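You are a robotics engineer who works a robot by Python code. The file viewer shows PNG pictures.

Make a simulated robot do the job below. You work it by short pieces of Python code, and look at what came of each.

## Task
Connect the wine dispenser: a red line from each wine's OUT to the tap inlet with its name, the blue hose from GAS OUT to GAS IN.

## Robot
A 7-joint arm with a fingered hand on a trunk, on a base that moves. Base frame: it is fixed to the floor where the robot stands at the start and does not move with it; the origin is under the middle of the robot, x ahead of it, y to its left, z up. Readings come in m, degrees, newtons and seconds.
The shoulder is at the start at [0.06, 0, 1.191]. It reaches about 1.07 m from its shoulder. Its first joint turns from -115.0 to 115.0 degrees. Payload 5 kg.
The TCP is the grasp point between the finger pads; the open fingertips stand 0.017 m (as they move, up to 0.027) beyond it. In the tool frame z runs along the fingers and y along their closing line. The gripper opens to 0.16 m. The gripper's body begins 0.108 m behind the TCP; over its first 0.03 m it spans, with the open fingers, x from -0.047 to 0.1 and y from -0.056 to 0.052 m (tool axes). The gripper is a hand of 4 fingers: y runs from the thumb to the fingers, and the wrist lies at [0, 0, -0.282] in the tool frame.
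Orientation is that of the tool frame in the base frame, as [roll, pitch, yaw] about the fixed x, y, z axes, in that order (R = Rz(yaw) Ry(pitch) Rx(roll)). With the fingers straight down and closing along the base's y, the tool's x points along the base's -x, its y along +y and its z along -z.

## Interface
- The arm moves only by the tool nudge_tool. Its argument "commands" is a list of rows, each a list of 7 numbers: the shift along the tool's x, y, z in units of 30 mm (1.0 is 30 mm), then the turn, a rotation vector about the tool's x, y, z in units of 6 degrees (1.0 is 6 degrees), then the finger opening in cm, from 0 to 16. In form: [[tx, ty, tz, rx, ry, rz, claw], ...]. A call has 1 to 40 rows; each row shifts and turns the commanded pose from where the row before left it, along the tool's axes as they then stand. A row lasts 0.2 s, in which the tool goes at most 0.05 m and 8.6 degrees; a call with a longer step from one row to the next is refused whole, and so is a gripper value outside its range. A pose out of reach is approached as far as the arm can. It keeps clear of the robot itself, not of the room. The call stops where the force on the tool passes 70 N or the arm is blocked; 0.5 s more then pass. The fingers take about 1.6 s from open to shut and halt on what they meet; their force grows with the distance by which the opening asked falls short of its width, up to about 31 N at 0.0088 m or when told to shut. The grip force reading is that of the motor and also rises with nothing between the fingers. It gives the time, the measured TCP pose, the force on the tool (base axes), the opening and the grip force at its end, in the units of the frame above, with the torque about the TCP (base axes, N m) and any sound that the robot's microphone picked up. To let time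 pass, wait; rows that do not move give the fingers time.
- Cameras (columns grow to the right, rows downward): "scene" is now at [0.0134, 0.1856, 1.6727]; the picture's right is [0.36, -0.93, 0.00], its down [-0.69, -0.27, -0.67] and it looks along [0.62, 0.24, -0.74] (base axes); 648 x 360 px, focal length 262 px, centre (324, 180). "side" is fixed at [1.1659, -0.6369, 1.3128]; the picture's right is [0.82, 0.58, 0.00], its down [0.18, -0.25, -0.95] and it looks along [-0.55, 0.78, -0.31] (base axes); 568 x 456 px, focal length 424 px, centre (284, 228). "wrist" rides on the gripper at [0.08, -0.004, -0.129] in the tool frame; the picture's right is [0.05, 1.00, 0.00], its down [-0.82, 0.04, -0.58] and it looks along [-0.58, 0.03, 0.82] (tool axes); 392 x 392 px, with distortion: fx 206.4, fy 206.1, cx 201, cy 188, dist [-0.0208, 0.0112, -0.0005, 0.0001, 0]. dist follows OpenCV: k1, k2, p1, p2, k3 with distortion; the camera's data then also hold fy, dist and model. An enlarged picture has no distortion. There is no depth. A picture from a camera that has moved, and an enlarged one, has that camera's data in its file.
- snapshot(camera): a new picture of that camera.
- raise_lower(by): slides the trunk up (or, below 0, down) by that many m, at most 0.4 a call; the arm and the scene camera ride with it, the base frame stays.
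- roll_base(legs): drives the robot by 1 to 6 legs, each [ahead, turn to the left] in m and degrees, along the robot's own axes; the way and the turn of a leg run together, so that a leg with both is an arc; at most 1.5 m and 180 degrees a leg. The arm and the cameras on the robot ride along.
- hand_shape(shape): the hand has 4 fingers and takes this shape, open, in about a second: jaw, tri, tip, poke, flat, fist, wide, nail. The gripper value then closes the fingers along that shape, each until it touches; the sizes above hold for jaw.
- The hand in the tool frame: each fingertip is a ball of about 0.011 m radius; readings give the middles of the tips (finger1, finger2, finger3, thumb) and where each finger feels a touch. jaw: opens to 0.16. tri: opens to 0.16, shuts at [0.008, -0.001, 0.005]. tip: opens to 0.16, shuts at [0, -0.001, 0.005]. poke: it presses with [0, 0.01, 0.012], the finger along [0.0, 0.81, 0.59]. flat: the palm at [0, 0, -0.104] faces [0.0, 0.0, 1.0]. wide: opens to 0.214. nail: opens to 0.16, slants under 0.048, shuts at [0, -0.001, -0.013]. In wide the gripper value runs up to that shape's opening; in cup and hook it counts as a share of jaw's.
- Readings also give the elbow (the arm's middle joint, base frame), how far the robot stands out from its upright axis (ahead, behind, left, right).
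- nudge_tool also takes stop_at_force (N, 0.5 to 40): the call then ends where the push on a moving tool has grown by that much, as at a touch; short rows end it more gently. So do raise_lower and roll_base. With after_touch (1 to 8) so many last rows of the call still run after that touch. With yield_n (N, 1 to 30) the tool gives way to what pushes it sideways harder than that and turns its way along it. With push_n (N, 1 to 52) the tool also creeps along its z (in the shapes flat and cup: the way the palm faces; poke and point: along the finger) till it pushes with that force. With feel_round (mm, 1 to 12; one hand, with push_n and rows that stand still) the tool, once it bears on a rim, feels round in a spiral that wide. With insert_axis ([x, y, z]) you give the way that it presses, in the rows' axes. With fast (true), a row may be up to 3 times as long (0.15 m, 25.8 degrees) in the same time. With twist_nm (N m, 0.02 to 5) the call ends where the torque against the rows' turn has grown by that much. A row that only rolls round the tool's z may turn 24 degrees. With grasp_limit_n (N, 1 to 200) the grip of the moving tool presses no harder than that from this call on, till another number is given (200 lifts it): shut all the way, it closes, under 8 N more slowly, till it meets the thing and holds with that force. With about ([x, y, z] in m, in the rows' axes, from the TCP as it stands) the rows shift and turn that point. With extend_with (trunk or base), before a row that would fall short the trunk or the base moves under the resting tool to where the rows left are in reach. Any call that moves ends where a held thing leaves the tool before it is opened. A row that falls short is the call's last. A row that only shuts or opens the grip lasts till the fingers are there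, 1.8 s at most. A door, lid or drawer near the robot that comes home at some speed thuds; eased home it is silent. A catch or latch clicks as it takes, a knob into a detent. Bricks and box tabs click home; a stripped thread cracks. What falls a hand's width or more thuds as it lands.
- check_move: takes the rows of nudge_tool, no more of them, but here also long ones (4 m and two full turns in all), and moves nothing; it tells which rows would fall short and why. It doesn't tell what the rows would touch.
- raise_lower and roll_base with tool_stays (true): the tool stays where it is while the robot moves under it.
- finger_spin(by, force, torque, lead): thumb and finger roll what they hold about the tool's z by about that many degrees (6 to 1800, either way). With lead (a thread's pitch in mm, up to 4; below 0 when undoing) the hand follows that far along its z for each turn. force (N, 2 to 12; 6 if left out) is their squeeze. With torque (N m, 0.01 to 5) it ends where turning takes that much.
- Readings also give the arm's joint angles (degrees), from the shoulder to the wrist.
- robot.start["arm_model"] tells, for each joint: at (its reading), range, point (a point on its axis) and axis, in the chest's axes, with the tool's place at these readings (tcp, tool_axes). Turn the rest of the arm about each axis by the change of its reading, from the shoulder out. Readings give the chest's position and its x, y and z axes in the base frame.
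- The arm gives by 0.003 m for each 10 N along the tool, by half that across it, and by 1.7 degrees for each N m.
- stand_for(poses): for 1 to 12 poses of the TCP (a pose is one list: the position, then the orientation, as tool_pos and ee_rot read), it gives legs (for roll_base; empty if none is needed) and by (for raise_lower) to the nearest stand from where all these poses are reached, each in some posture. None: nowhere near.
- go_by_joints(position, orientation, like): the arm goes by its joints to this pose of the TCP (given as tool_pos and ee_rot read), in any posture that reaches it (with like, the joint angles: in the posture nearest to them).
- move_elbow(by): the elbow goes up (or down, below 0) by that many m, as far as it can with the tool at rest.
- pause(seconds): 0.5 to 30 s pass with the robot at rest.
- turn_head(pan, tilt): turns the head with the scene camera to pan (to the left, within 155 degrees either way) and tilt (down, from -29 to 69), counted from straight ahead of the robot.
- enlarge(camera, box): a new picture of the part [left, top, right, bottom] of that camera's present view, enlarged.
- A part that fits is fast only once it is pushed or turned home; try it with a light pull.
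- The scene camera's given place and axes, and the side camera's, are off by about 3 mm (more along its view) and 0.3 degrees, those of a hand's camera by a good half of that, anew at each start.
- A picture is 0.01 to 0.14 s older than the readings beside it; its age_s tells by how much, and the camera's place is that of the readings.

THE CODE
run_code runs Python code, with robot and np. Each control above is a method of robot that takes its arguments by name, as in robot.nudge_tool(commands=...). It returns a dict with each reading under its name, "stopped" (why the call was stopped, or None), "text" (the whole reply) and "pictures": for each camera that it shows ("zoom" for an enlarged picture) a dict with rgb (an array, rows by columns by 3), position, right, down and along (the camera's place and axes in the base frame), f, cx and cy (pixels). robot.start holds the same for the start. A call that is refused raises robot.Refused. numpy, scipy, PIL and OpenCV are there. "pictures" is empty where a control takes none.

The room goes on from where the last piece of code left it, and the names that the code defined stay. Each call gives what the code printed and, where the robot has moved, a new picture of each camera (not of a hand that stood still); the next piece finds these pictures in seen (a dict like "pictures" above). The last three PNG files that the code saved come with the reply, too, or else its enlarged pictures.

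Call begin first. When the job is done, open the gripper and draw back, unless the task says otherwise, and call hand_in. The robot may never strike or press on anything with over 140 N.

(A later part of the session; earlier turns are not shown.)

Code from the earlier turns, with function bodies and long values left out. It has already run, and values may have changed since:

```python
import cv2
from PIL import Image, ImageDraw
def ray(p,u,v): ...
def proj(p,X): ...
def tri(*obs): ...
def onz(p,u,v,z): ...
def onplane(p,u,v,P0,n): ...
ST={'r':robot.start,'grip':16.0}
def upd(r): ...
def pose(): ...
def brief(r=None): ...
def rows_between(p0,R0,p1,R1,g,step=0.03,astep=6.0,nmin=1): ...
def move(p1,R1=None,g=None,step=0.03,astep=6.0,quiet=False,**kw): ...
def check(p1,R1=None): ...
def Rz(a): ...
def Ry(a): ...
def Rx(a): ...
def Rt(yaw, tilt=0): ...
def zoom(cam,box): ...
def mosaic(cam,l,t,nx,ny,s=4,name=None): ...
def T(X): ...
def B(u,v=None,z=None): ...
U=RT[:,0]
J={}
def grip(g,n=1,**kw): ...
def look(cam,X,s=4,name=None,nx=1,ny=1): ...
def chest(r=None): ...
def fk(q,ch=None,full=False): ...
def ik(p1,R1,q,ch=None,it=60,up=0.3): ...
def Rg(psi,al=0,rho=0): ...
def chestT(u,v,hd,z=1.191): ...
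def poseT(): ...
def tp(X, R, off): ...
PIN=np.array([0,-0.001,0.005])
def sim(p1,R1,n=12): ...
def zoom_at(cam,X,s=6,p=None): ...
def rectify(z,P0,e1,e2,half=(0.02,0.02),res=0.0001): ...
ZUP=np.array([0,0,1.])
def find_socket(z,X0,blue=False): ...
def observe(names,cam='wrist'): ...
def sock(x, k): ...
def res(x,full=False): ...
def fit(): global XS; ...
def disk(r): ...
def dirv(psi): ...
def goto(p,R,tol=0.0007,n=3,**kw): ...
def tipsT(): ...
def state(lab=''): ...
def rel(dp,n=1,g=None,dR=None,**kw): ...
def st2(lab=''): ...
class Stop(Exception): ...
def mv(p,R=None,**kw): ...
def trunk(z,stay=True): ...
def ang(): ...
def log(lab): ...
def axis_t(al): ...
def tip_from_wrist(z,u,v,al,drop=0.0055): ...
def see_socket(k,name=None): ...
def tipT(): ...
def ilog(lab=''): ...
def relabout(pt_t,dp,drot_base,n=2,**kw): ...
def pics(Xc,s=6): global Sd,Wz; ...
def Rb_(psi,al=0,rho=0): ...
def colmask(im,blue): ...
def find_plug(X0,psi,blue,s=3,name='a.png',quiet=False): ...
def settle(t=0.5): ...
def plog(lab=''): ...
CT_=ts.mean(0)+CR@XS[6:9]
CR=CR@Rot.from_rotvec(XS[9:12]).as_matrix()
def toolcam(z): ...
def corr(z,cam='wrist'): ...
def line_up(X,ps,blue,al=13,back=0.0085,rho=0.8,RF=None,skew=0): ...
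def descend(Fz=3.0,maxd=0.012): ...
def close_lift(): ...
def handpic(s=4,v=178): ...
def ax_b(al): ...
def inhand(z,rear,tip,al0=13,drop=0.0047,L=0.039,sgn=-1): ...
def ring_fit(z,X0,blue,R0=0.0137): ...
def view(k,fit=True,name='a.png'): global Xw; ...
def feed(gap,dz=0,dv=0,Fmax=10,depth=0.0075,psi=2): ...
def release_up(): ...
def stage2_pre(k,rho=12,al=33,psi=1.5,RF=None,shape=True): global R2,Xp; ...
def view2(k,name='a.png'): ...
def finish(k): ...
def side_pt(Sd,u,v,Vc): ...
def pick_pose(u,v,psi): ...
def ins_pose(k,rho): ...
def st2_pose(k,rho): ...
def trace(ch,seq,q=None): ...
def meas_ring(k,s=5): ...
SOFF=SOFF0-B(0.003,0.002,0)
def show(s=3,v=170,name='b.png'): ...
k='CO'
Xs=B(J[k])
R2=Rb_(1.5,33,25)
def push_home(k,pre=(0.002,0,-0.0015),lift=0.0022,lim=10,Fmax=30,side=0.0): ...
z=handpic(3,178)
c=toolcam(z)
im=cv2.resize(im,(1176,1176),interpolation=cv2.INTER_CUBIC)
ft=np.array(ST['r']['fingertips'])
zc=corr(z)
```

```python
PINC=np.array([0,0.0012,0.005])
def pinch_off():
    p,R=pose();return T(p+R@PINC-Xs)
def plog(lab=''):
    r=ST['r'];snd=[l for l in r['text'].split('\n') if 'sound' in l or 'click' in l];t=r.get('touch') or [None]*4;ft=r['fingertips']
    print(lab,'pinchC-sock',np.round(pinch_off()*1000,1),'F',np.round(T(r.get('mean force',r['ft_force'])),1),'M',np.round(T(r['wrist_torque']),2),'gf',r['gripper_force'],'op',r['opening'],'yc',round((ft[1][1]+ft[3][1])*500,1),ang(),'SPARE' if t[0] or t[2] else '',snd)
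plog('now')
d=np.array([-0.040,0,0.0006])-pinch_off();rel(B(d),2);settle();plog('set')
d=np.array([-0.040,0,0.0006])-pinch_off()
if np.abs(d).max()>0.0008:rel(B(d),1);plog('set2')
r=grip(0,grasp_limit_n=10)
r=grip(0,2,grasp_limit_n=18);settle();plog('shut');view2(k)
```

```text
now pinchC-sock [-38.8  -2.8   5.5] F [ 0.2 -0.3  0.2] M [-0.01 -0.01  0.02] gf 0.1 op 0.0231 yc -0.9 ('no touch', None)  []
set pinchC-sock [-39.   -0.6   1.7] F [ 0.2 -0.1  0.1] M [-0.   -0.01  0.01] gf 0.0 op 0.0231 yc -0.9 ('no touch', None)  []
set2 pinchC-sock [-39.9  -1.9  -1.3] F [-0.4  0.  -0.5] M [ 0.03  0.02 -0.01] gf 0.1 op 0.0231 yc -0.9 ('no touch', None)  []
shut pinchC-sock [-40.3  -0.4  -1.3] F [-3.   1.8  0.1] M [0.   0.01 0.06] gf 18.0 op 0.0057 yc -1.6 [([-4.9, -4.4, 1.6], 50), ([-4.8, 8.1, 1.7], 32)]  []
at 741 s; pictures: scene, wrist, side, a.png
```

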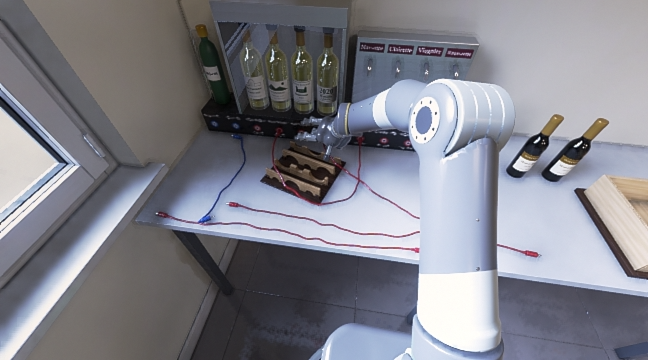

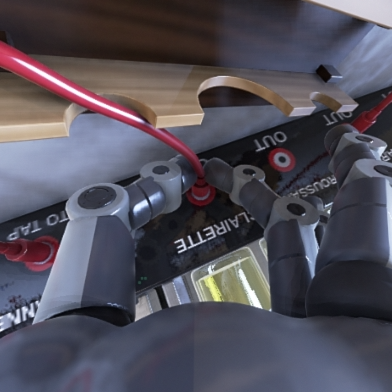

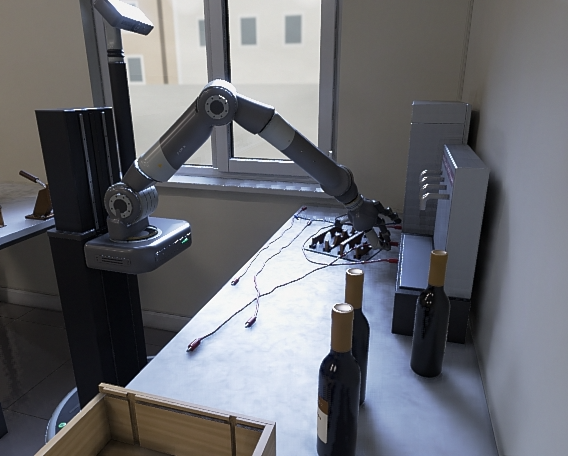

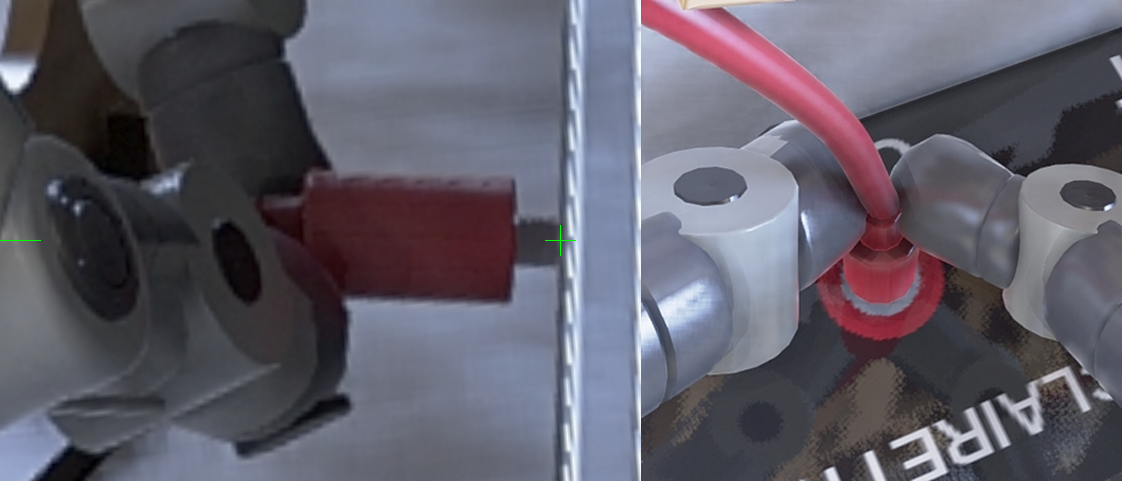

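```python
def upc():
    r=ST['r'];t=r.get('touch') or [None]*4;p,R=pose();ft=np.array(r['fingertips']);y=R[:,1];n=np.cross(U,y);n/=np.linalg.norm(n);n*=np.sign(n[2]);o=[]
    for i in (1,3):
        o.append(None if t[i] is None else round(float((R@(np.array(t[i])-ft[i]))@n*1000),1))
    return o,n
print(upc()[0]);n=upc()[1]
r=grip(1.3);r=rel(0.0022*n,1);r=grip(0,grasp_limit_n=10);r=grip(0,2,grasp_limit_n=18);settle();plog('shut');print(upc()[0]);view2(k)
```

```text
[1.3, 1.2]
shut pinchC-sock [-40.1  -0.2   1.7] F [-3.1  0.2 -0.2] M [0.01 0.02 0.02] gf 18.1 op 0.0062 yc -1.9 [([-3.7, -4.7, 2.4], 43), ([-3.9, 7.9, 2.9], 32)]  []
[-0.0, -0.3]
at 745 s; pictures: scene, wrist, side, a.png
```

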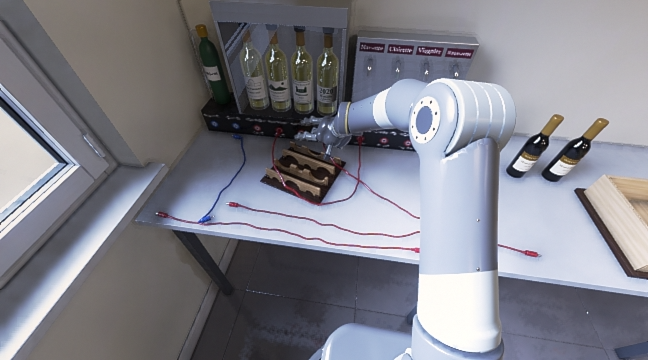

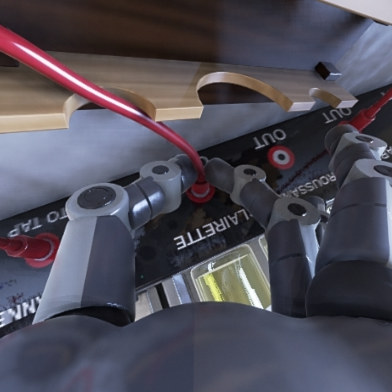

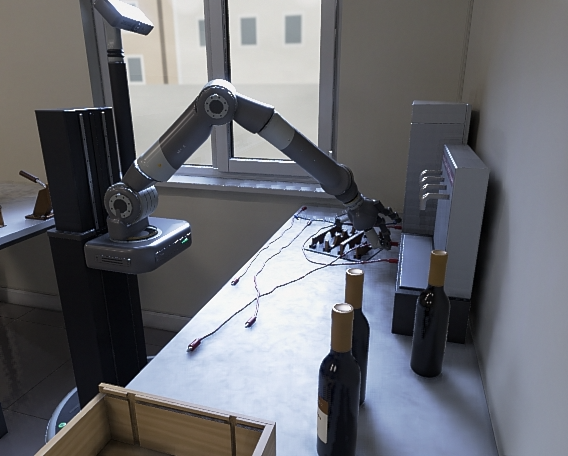

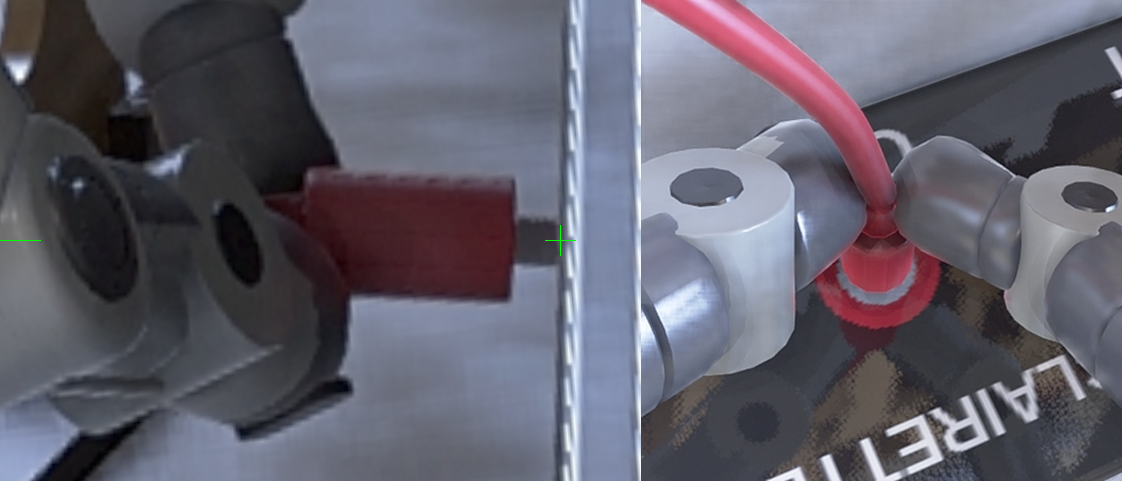

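```python
def push2(k,d0=(0,0,0),Fmax=30,n_max=12,gap=None):
    if np.any(d0):rel(B(d0),1)
    u0=pinch_off()[0];Fp=max(0,-T(ST['r']['ft_force'])[0]);dn=0;Fpk=0
    for i in range(n_max):
        n=upc()[1];r=rel(0.002*U-dn*n,1);plog(i);uc=upc()[0];F=-T(r['ft_force'])[0];dn=0.00006*(F-Fp);Fp=F
        adv=pinch_off()[0]-u0;print('   up',uc,'adv',round(adv*1000,1))
        if None in uc or abs(np.mean(uc))>3.2:print('pinch off centre');break
        if F>Fmax or r['stopped'] or (gap and adv>gap+0.0005 and F>19) or adv>0.016:break
    view2(k)
push2(k,(0,0,-0.001),gap=0.006)
```

```text
0 pinchC-sock [-40.9   0.4   0.8] F [-6.9  0.  -0.6] M [ 0.01 -0.    0.01] gf 17.8 op 0.0062 yc -1.9 [([-5.0, -5.6, 1.8], 43), ([-3.8, 7.5, 2.5], 31)]  []
   up [1.2, -0.0] adv 0.3
1 pinchC-sock [-39.6   0.    0.3] F [-8.4 -0.8  0. ] M [-0.   -0.04  0.02] gf 17.5 op 0.0062 yc -1.9 [([-4.8, -5.1, 2.3], 46), ([-4.0, 8.0, 2.6], 31)]  []
   up [0.7, -0.0] adv 1.6
2 pinchC-sock [-38.3  -0.3   0.8] F [-10.3  -1.   -0.3] M [ 0.01  0.05 -0.03] gf 18.4 op 0.0062 yc -1.9 [([-4.2, -4.6, 2.1], 46), ([-4.1, 7.3, 2.7], 34)]  []
   up [0.5, -0.1] adv 2.9
3 pinchC-sock [-36.1  -1.   -0.5] F [-12.1  -2.3  -0.3] M [-0.02 -0.02  0.14] gf 17.8 op 0.0063 yc -1.9 [([-4.2, -4.3, 2.5], 49), ([-3.6, 7.8, 2.6], 30)] SPARE []
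   up [0.1, -0.3] adv 5.1
4 pinchC-sock [-36.3   0.4  -0.2] F [-14.1  -1.5   0. ] M [ 0.05 -0.19  0.3 ] gf 17.6 op 0.0063 yc -1.9 [([-3.4, -4.7, 1.8], 39), ([-5.1, 8.0, 2.3], 35)] SPARE []
   up [0.3, 0.8] adv 4.9
5 pinchC-sock [-34.7   0.7   0.7] F [-17.8  -4.3   0.6] M [ 0.07 -0.34  0.53] gf 18.4 op 0.0064 yc -1.9 [([-3.6, -6.4, 2.6], 35), ([-4.3, 7.3, 2.6], 35)] SPARE []
   up [-0.3, 0.1] adv 6.5
6 pinchC-sock [-34.2   0.7   0.5] F [-20.6  -4.3  -0.2] M [ 0.17 -0.37  0.56] gf 18.3 op 0.0063 yc -1.9 [([-3.3, -4.9, 2.3], 39), ([-5.1, 8.1, 2.7], 35)] SPARE []
   up [-0.2, 0.5] adv 7.0
at 749 s; pictures: scene, wrist, side, a.png
```

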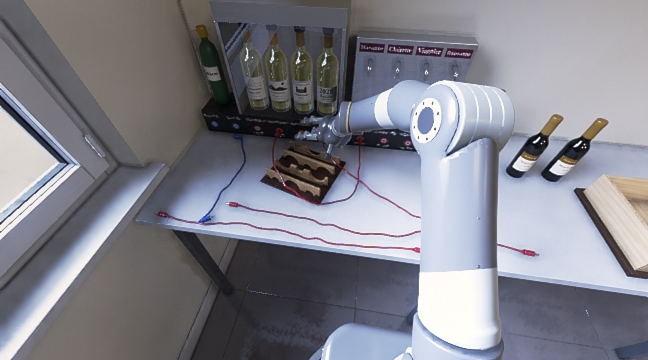

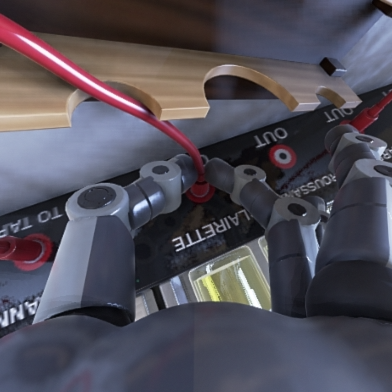

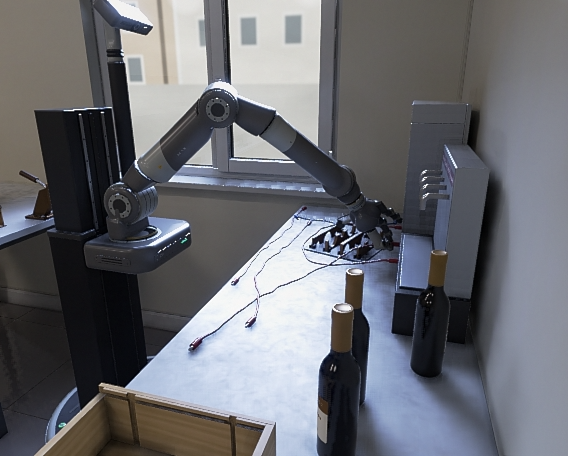

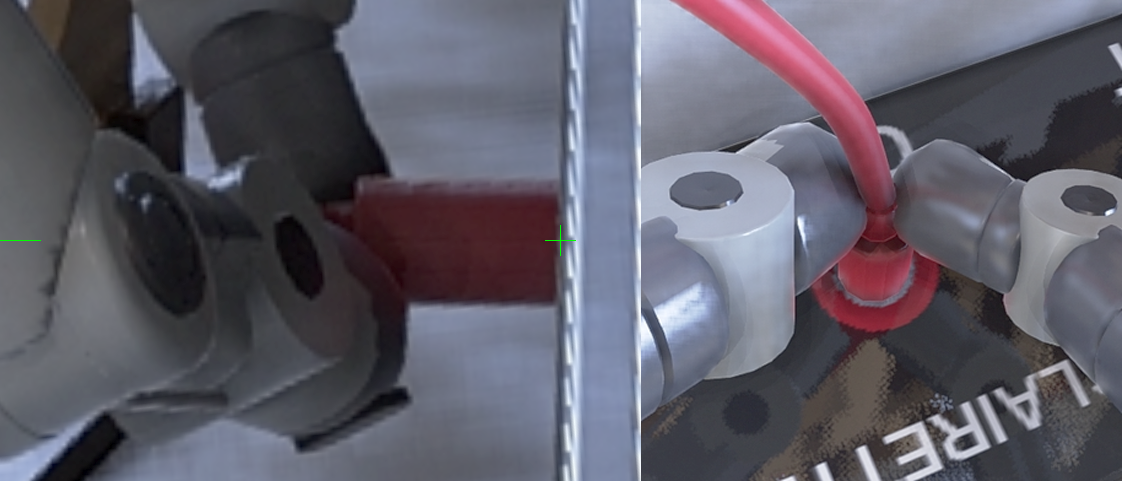

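```python
r=relabout(PINC,B(0,0,0),[0,0,4.0],2);plog('yawed');print(upc()[0])
push2(k,gap=0.0015,Fmax=24,n_max=4)
```

```text
yawed pinchC-sock [-33.2   0.2  -1. ] F [-19.4  -2.    0.4] M [ 0.    0.1  -0.16] gf 17.9 op 0.0066 yc -1.8 [([-3.0, -5.5, 1.2], 30), ([-6.7, 6.7, 3.3], 48)]  []
[0.5, 0.6]
0 pinchC-sock [-33.1   0.2  -1. ] F [-25.3  -5.2  -0.8] M [-0.02  0.11 -0.16] gf 17.9 op 0.0066 yc -1.8 [([-4.0, -6.4, 0.6], 32), ([-6.1, 6.5, 4.7], 50)]  []
   up [1.5, -1.0] adv 0.1
at 750 s; pictures: scene, wrist, side, a.png
```

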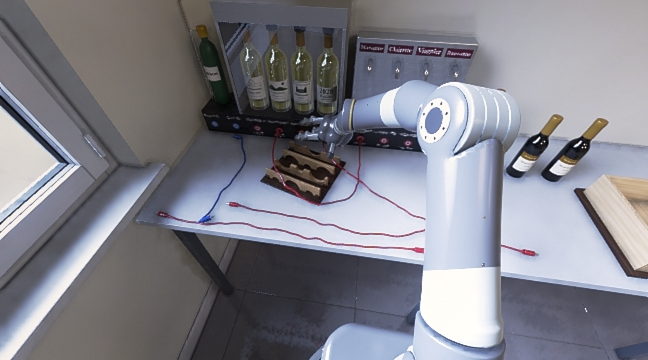

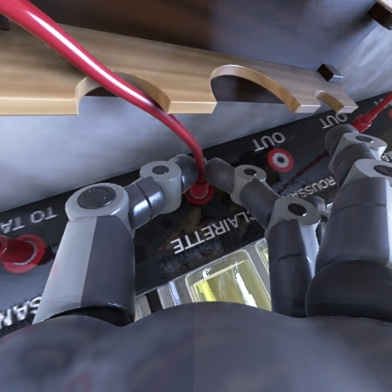

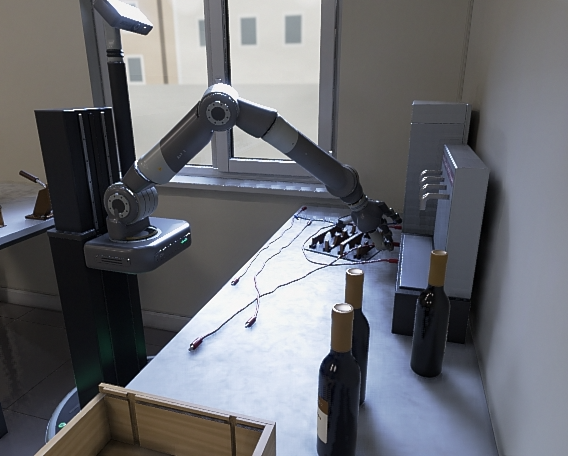

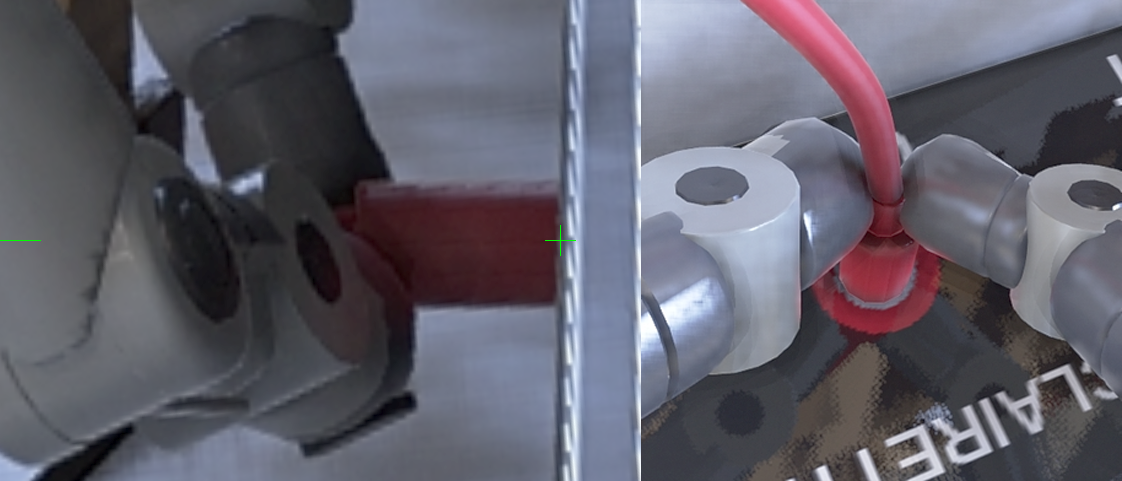

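```python
r=rel(-0.008*U,2);plog('eased')
for i in range(4):
    if T(ST['r']['ft_force'])[0]>3.5:break
    r=rel(-0.0012*U,1);plog('pull')
r=rel(0.001*U,1)
r=grip(2.4,grasp_limit_n=200);r=settle()
r=rel(np.array([0,0,0.025])-0.004*U,3)
r=rel(np.array([0,0,0.06])-0.04*U,3);settle()
def sideplugs(ks,name='a.png'):
    ims=[]
    for k in ks:
        Xc=B(J[k])+SOFF;s=zoom_at('side',Xc-0.02*U,6)
        b,_=rectify(s,Xc-0.02*U,U,-ZUP,(0.03,0.018),0.000125);b=b.copy()
        cv2.drawMarker(b,(400,144),(0,255,0),cv2.MARKER_CROSS,30,1);cv2.line(b,(400-208,0),(400-208,40),(0,255,0),1);cv2.putText(b,k,(5,20),0,0.7,(255,255,0),2);ims.append(b)
    while len(ims)%3:ims.append(ims[0]*0)
    im=np.vstack([np.hstack(ims[i:i+3]) for i in range(0,len(ims),3)])
    Image.fromarray(np.clip((im/255.)**0.7*255,0,255).astype('u1')).save(name)
sideplugs(['MT','CO','MO'])
```

```text
eased pinchC-sock [-33.6  -0.1  -0.9] F [-7.7  0.5 -0.4] M [ 0.01  0.08 -0.11] gf 18.0 op 0.0065 yc -1.8 [([-2.2, -7.2, 1.0], 19), ([-5.2, 6.1, 5.0], 50)]  []
pull pinchC-sock [-33.9  -0.6  -1.1] F [-4.6  0.1  1.3] M [-0.05  0.05 -0.11] gf 18.1 op 0.0065 yc -1.8 [([-2.0, -6.7, 0.7], 18), ([-5.2, 7.8, 4.2], 41)]  []
pull pinchC-sock [-34.   -0.5  -1. ] F [-2.5 -0.3  0.4] M [-0.01  0.04 -0.07] gf 17.9 op 0.0065 yc -1.8 [([-1.8, -7.4, -0.7], 15), ([-6.3, 7.6, 4.8], 46)]  []
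pull pinchC-sock [-34.2  -0.9  -0.9] F [-0.7  1.2  0.2] M [ 0.01  0.03 -0.08] gf 17.8 op 0.0065 yc -1.8 [([-1.1, -7.2, -1.0], 12), ([-6.1, 7.8, 3.6], 42)]  []
pull pinchC-sock [-35.6  -1.2  -0.4] F [3.9 1.  0.2] M [-0.02  0.05 -0.1 ] gf 17.7 op 0.0063 yc -1.9 [([-1.6, -7.4, -0.4], 13), ([-3.1, 7.6, 2.1], 26)]  []
at 758 s; pictures: scene, wrist, side, a.png
```

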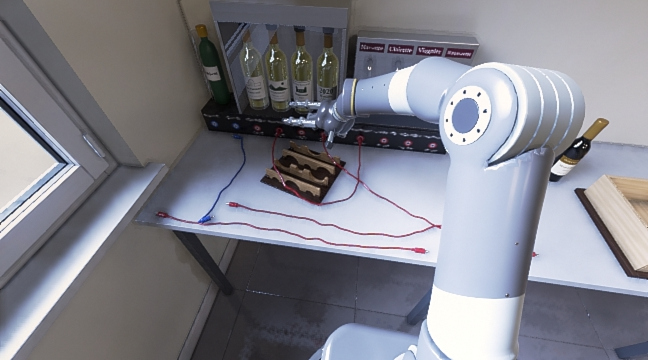

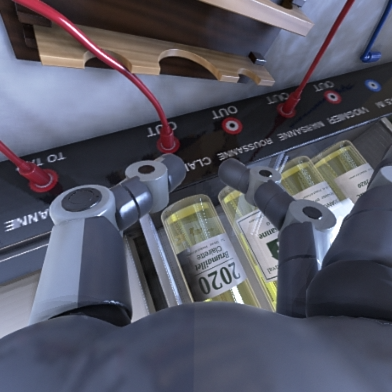

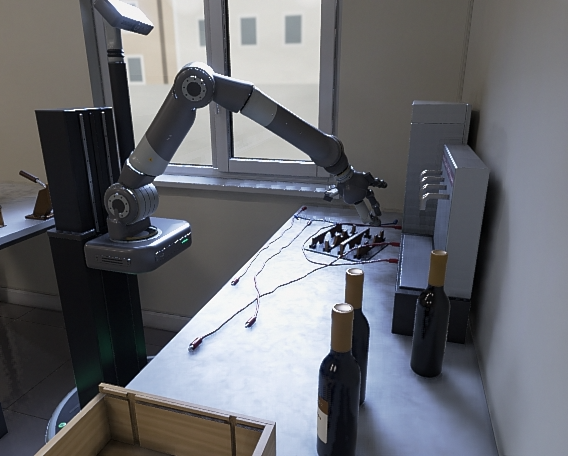

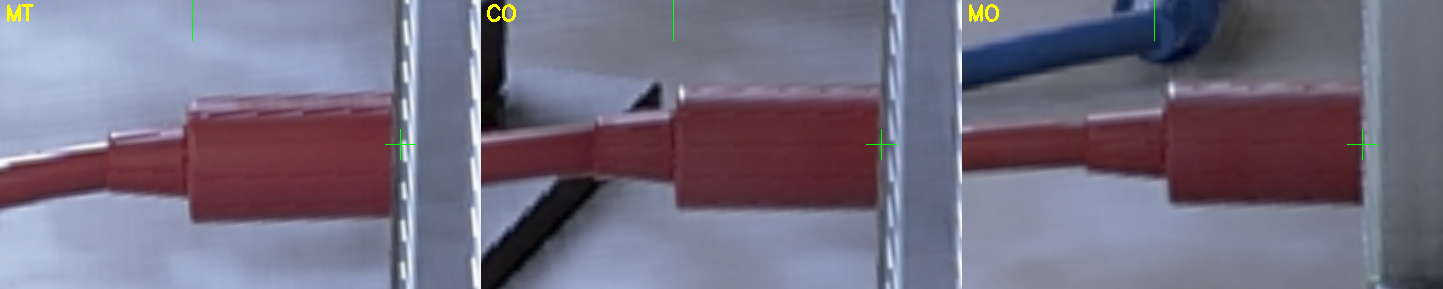

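```python
R=Rb_(0,15,5);mv(tp(B(0.68,0.30,0.98),R,PIN),R,step=0.02)
r=upd(robot.hand_shape(shape='nail'));r=grip(2.5)
trunk(1.08)
s=look('side',B(0.56,-0.2,0.8),3,'a.png',2,2)
sd=robot.snapshot(camera='side')['pictures']['side']
for n,px in [('CR',(192,347)),('BR',(248,321)),('DR',(235,282))]:print(n,T(onz(sd,*px,0.807)-SOFF))
```

```text
CR [ 0.5    -0.3145  0.807 ]
BR [ 0.5737 -0.1853  0.807 ]
DR [ 0.4648 -0.0018  0.807 ]
at 766 s; pictures: scene, wrist, side, a.png
```

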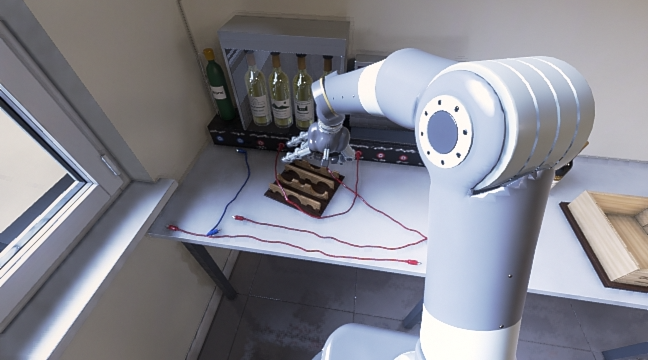

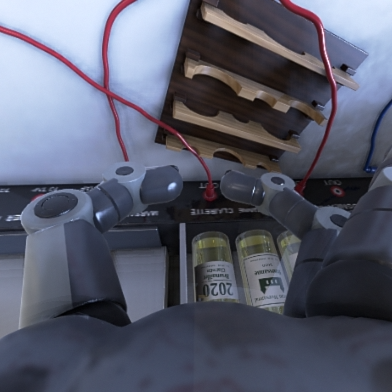

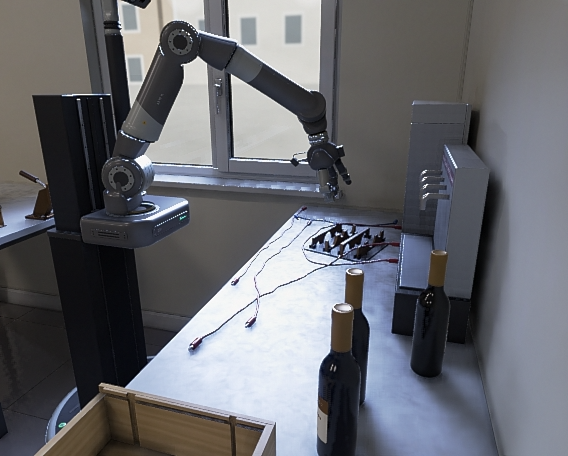

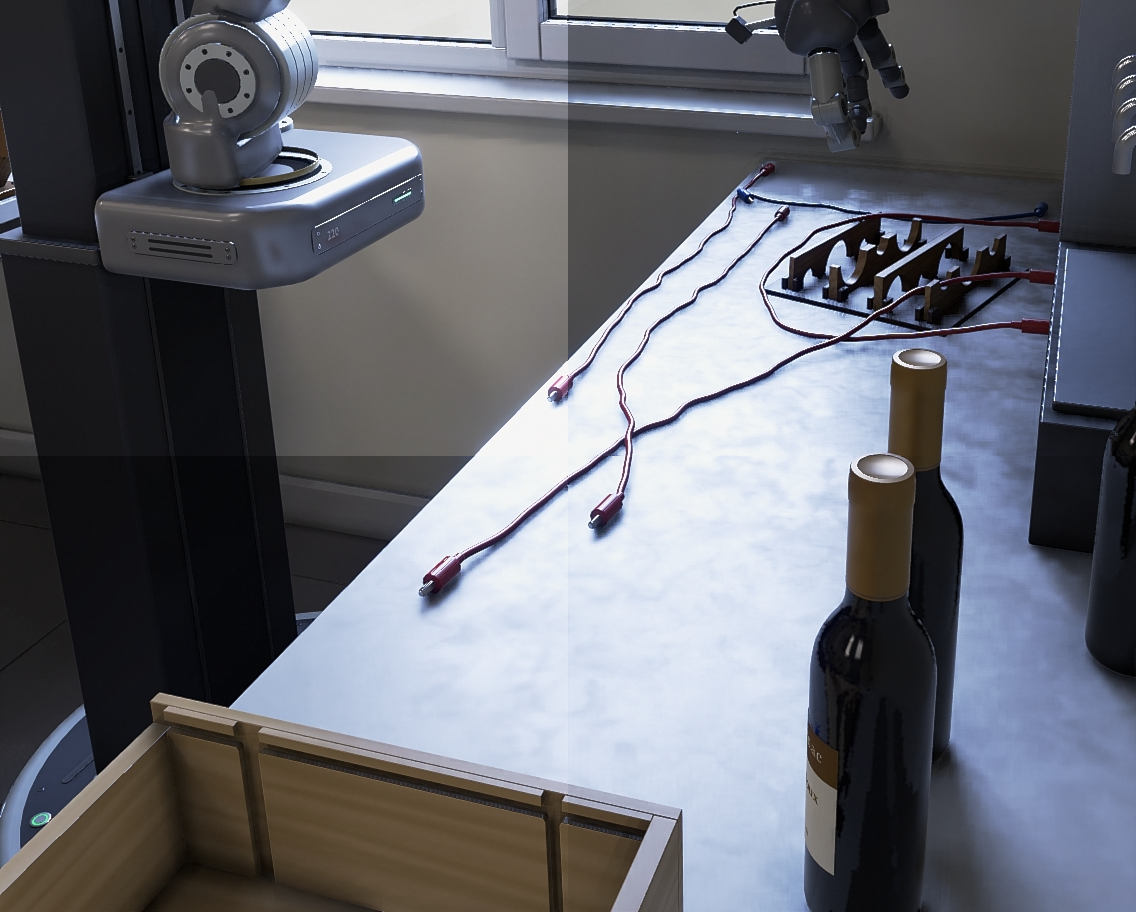

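```python
NP=np.array([0,0.0006,-0.0128])
R=Rb_(-45,8,0.8);p1=tp(B(0.62,0.0,0.97),R,NP);sim(p1,R);mv(p1,R)
R=Rb_(-90,13,0.8);p1=tp(B(0.574,-0.177,0.865),R,NP);sim(p1,R);mv(p1,R);settle();brief()
X,ps=find_plug(B(0.574,-0.185,0.8072),-90,False)
```

```text
sim [ -2.  13.  -5. 115. -19.  53. -59.] 0.0 0.0
sim [  3.  26. -19. 117. -17.  38. -25.] 0.0 0.0
{'stopped': None, 'tool_pos': [0.5998, 0.016, 0.8564], 'ee_rot': [178.9, 13.0, 108.8], 'ft_force': [-0.8, 0.8, 0.2], 'wrist_torque': [0.01, -0.01, 0.0], 'opening': 0.0249, 'gripper_force': 0.1, 'joint angles': [3.2, 25.3, -18.4, 117.4, -17.4, 38.3, -24.8], 'elbow': [0.3005, 0.1267, 1.4123]}
plug [ 0.5818 -0.1864  0.8072] psi -97.1 w 14.5 len 33.4
at 771 s; pictures: scene, wrist, side, a.png
```

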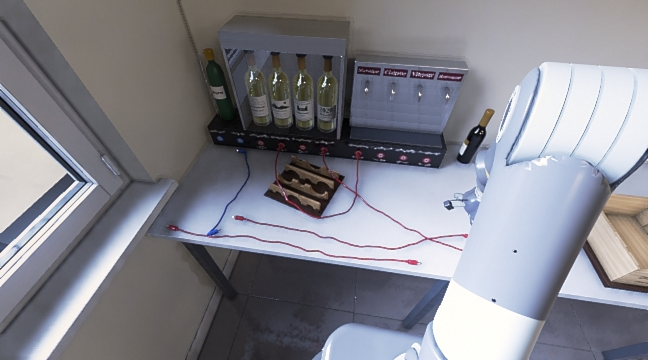

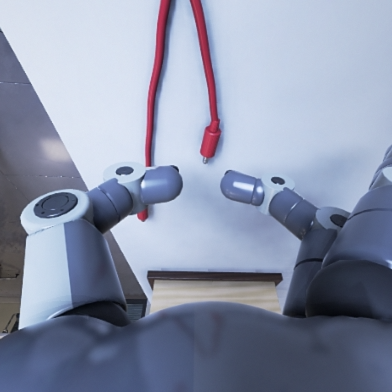

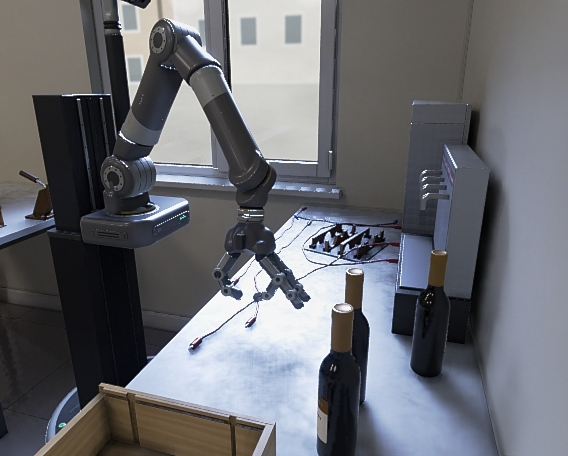

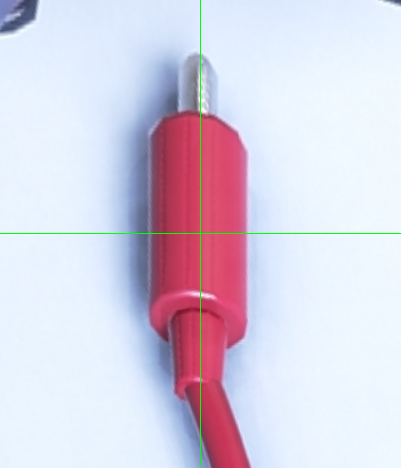

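```python
X,ps=line_up(X,ps,False,al=14,rho=1.1,skew=5)
r=grip(2.0);descend(3.5);z=show()
```

```text
plug [ 0.5814 -0.1871  0.8072] psi -97.6 w 14.3 len 35.8
plug [ 0.5818 -0.1851  0.8072] psi -100.8 w 15.1 len 36.6
residual mm [-1.  -0.3]
down F [-2.0, -0.3, 5.4] op 0.0207 gf 0.0 z [10.1 11.8 21.4 13. ] tips [0.0, 0.0196, -0.012] [-0.0006, -0.0233, -0.014] touch [None, None, None, [0.0076, -0.0139, -0.0016]]
at 779 s; pictures: scene, wrist, side, a.png, b.png
```

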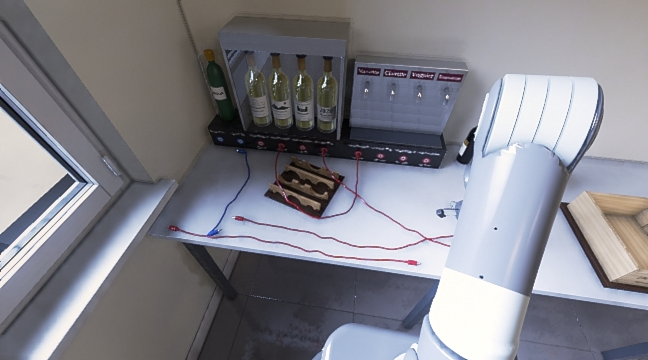

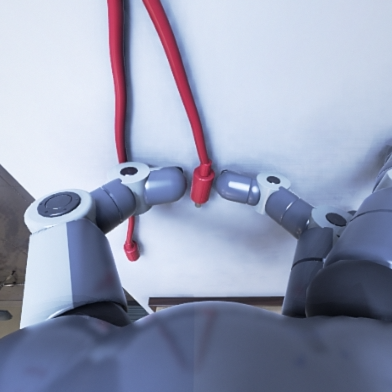

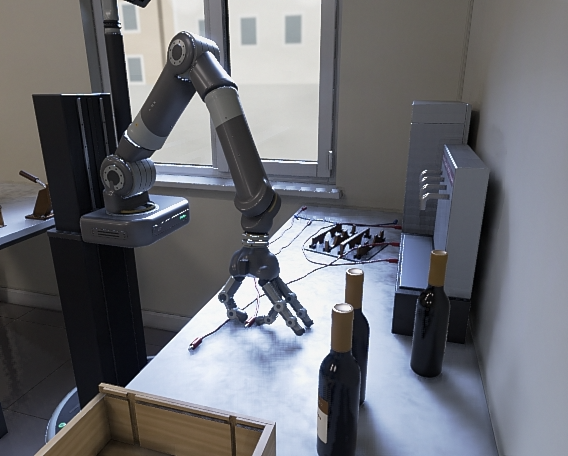

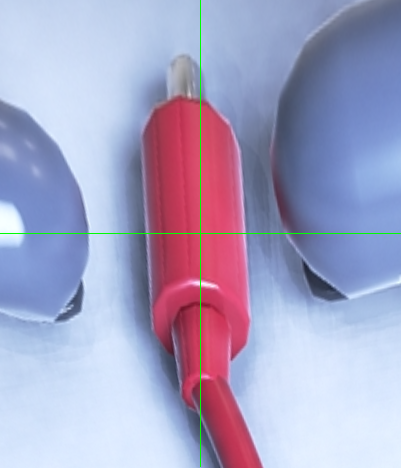

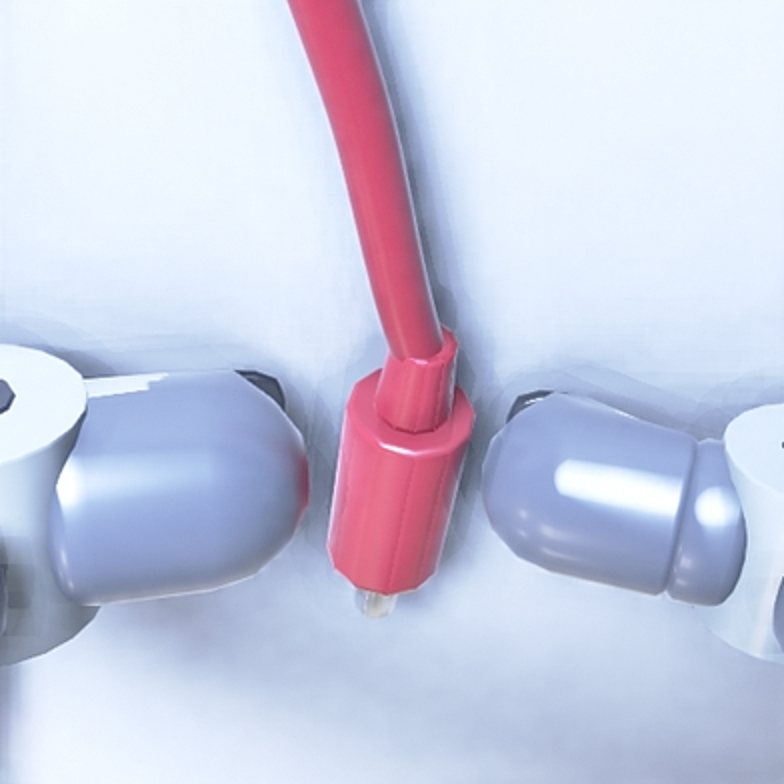

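```python
close_lift()
z=handpic();Image.fromarray(np.clip((z['rgb']/255.)**0.7*255,0,255).astype('u1')).resize((784,784),Image.BICUBIC).save('a.png')
```

```text
shut t 780.4 op 0.01 gf 4.6 F [0.6, 0.0, 4.8] [11.4 14. ] [([0.8, -7.5, 0.9], 9), ([1.9, 10.1, 6.6], 34)]
lift t 781.7 op 0.0087 gf 3.0 F [0.2, 0.3, -0.3] [39.5 42. ] [([0.9, -7.0, 2.2], 19), ([0.4, 9.7, 5.2], 28)]
full t 782.9 op 0.0067 gf 13.3 F [0.2, 0.8, 0.2] [40.1 41.6] [([1.4, -7.7, 2.1], 18), ([0.4, 8.4, 3.8], 24)]
wait t 784.4 op 0.0067 gf 13.8 F [-0.4, 0.1, -0.7] [40.1 41.6] [([0.7, -7.8, 2.5], 18), ([-0.2, 9.0, 5.2], 30)]
at 784 s; pictures: scene, wrist, side, b.png, a.png
```

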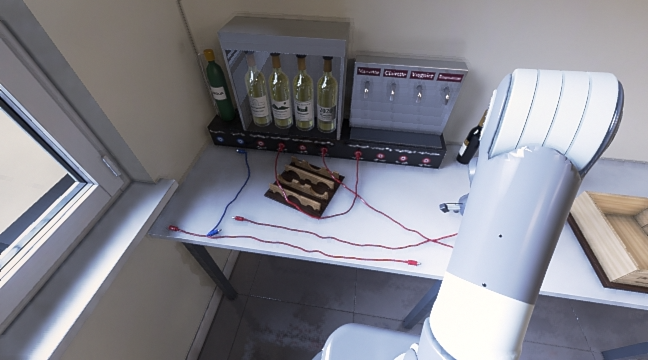

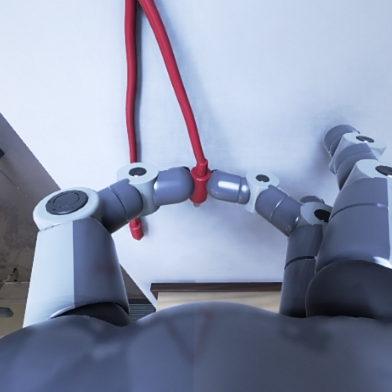

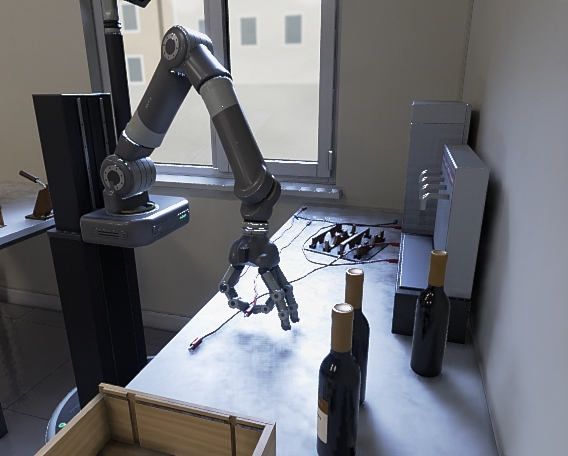

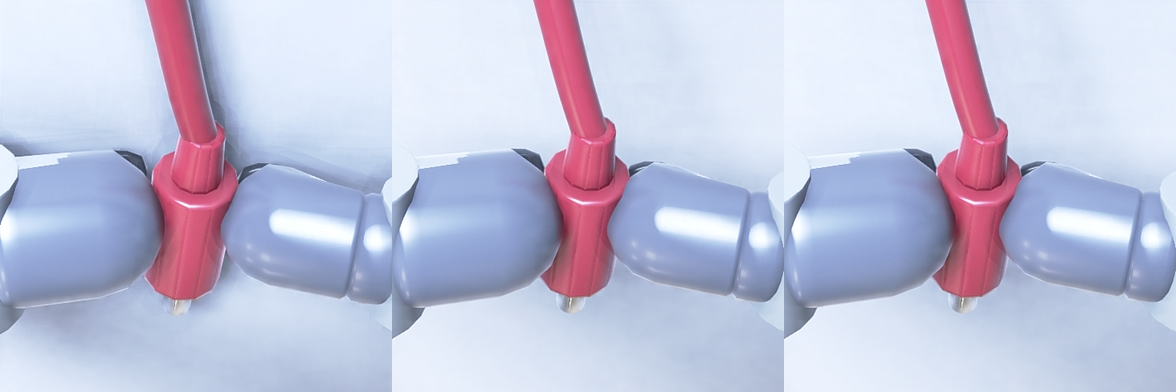

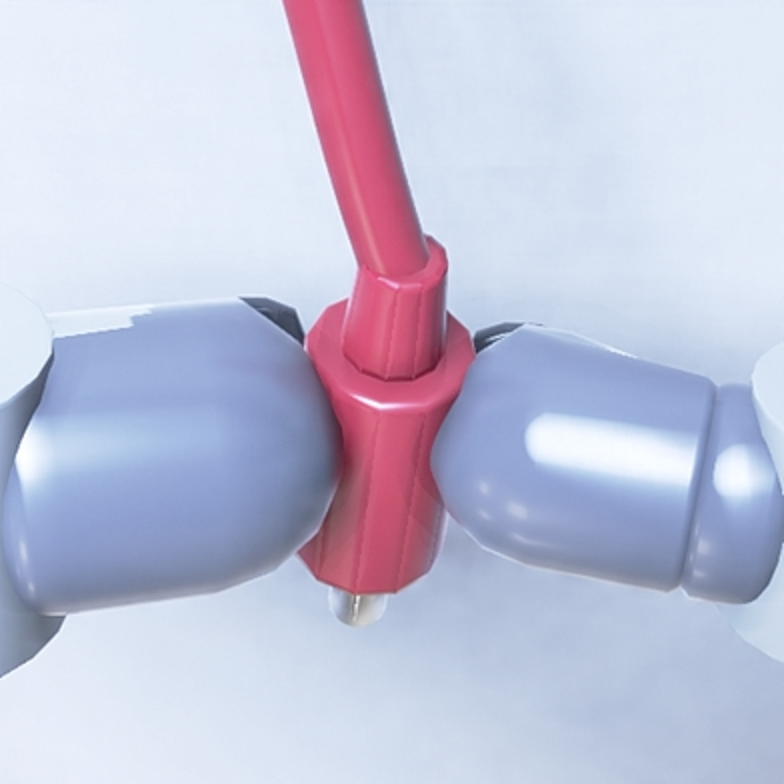

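```python
TIP,al=inhand(z,(195,176.5),(178,306),al0=14)
k='RT';Xs=B(J[k])
R=Rb_(-80,14,1);mv(tp(B(0.61,-0.16,0.90),R,NP),R,step=0.012);log('up')
R=Rb_(-35,14,6);p1=tp(B(0.72,-0.12,0.92),R,NP);sim(p1,R);mv(p1,R,step=0.012,astep=4);log('mid')
Ri=Rb_(8,16,15);p1=tp(Xs-0.05*U+[0,0,0.04],Ri,TIP);sim(p1,Ri);mv(p1,Ri,step=0.012,astep=4);log('above')
z=handpic();Image.fromarray(np.clip((z['rgb']/255.)**0.7*255,0,255).astype('u1')).resize((784,784),Image.BICUBIC).save('a.png')
```

```text
al_eff 15.0 skew -2.5 tip [-0.0316 -0.0016  0.0005] tip ahead of pinch 33.9 fit 0.02
up t 786.0 op 0.0066 gf 14.0 F [-0.8, -0.8, -0.4] [100.7 102.4] [([1.6, -7.8, 2.3], 20), ([-1.0, 8.7, 4.6], 28)]
sim [ 18.  28.   4. 102. -12.  40. -80.] 0.0 0.0
mid t 788.9 op 0.0058 gf 14.1 F [0.3, 0.1, 0.3] [118.8 117.5] [([0.0, -7.7, 3.1], 22), ([-1.6, 8.9, 5.8], 34)]
sim [  33.   48.   26.   79.  -13.   55. -129.] 0.0 0.0
above t 791.7 op 0.0059 gf 13.6 F [0.2, 0.6, 0.0] [90.9 85. ] [([1.4, -7.4, 3.2], 25), ([-0.6, 9.2, 5.8], 32)]
at 792 s; pictures: scene, wrist, side, a.png
```

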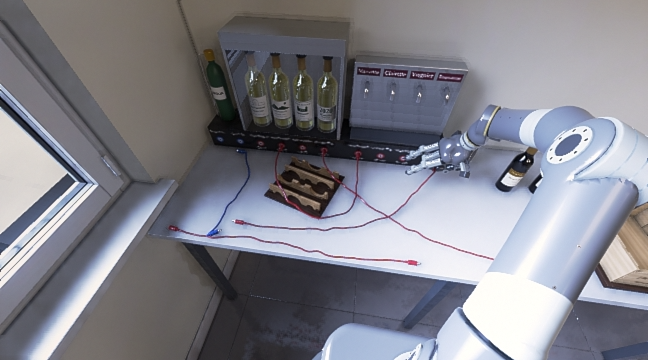

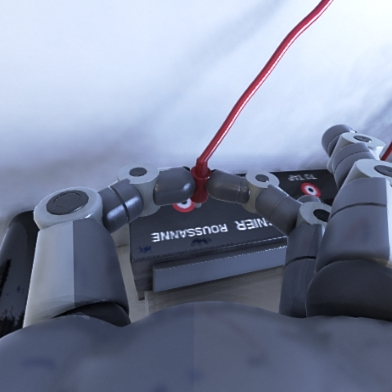

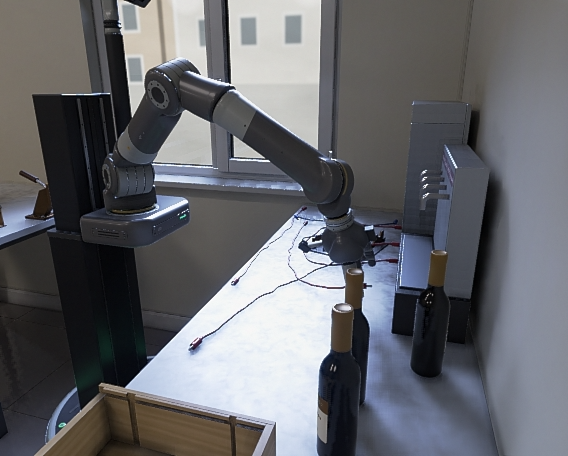

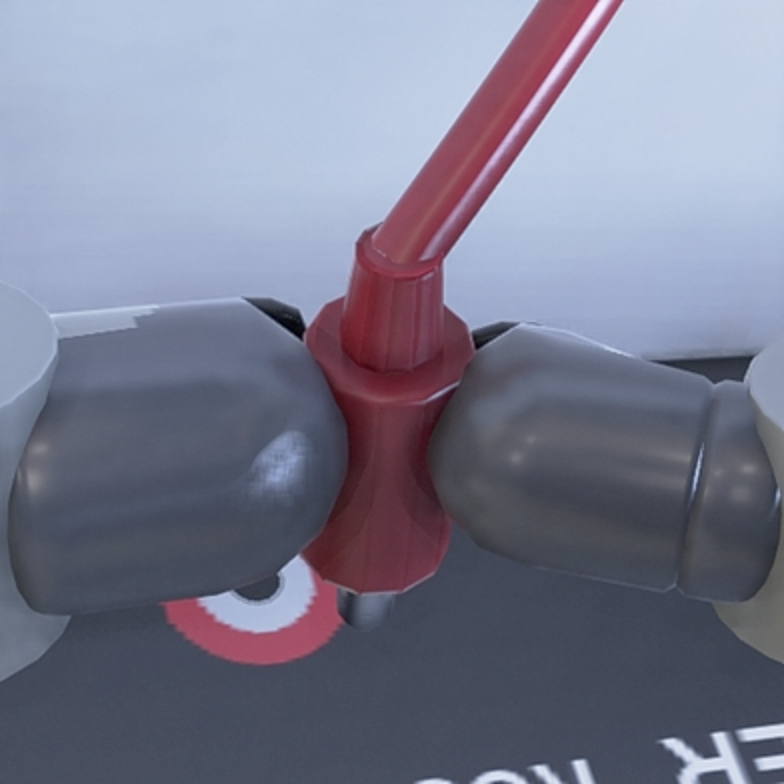

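```python
TIP,al=inhand(z,(195,174.5),(183,307),al0=14)
Ri=Rb_(7,16,15)
mv(tp(Xs-0.012*U+[0,0,0.002],Ri,TIP),Ri,step=0.008,stop_at_force=5);settle();ilog('pre');print(np.round(tipsT(),3))
view(k);print(ST['r']['joint angles'])
```

```text
al_eff 14.25 skew -0.9 tip [-0.0313 -0.0006  0.    ] tip ahead of pinch 33.5 fit 0.01
pre tip-sock [-12.6   0.9  -0. ] F [-0.3 -0.1  0.3] M [0.01 0.02 0.  ] gf 14.1 op 0.0062 sp [0.0946, 0.0044] [([2.0, -7.5, 2.2], 22), ([-0.8, 9.0, 6.2], 35)]
[[ 0.811  0.019  0.845]
 [ 0.846 -0.062  0.847]
 [ 0.869  0.021  0.86 ]
 [ 0.849 -0.092  0.841]]
ring inliers 101 of 101
tip - ring (wrist) mm [-12.6   0.8   0.9] ring - J [-0.   0.1 -0.9]
[29.2, 56.0, 24.2, 69.8, -14.9, 56.2, -128.1]
at 796 s; pictures: scene, wrist, side, a.png
```

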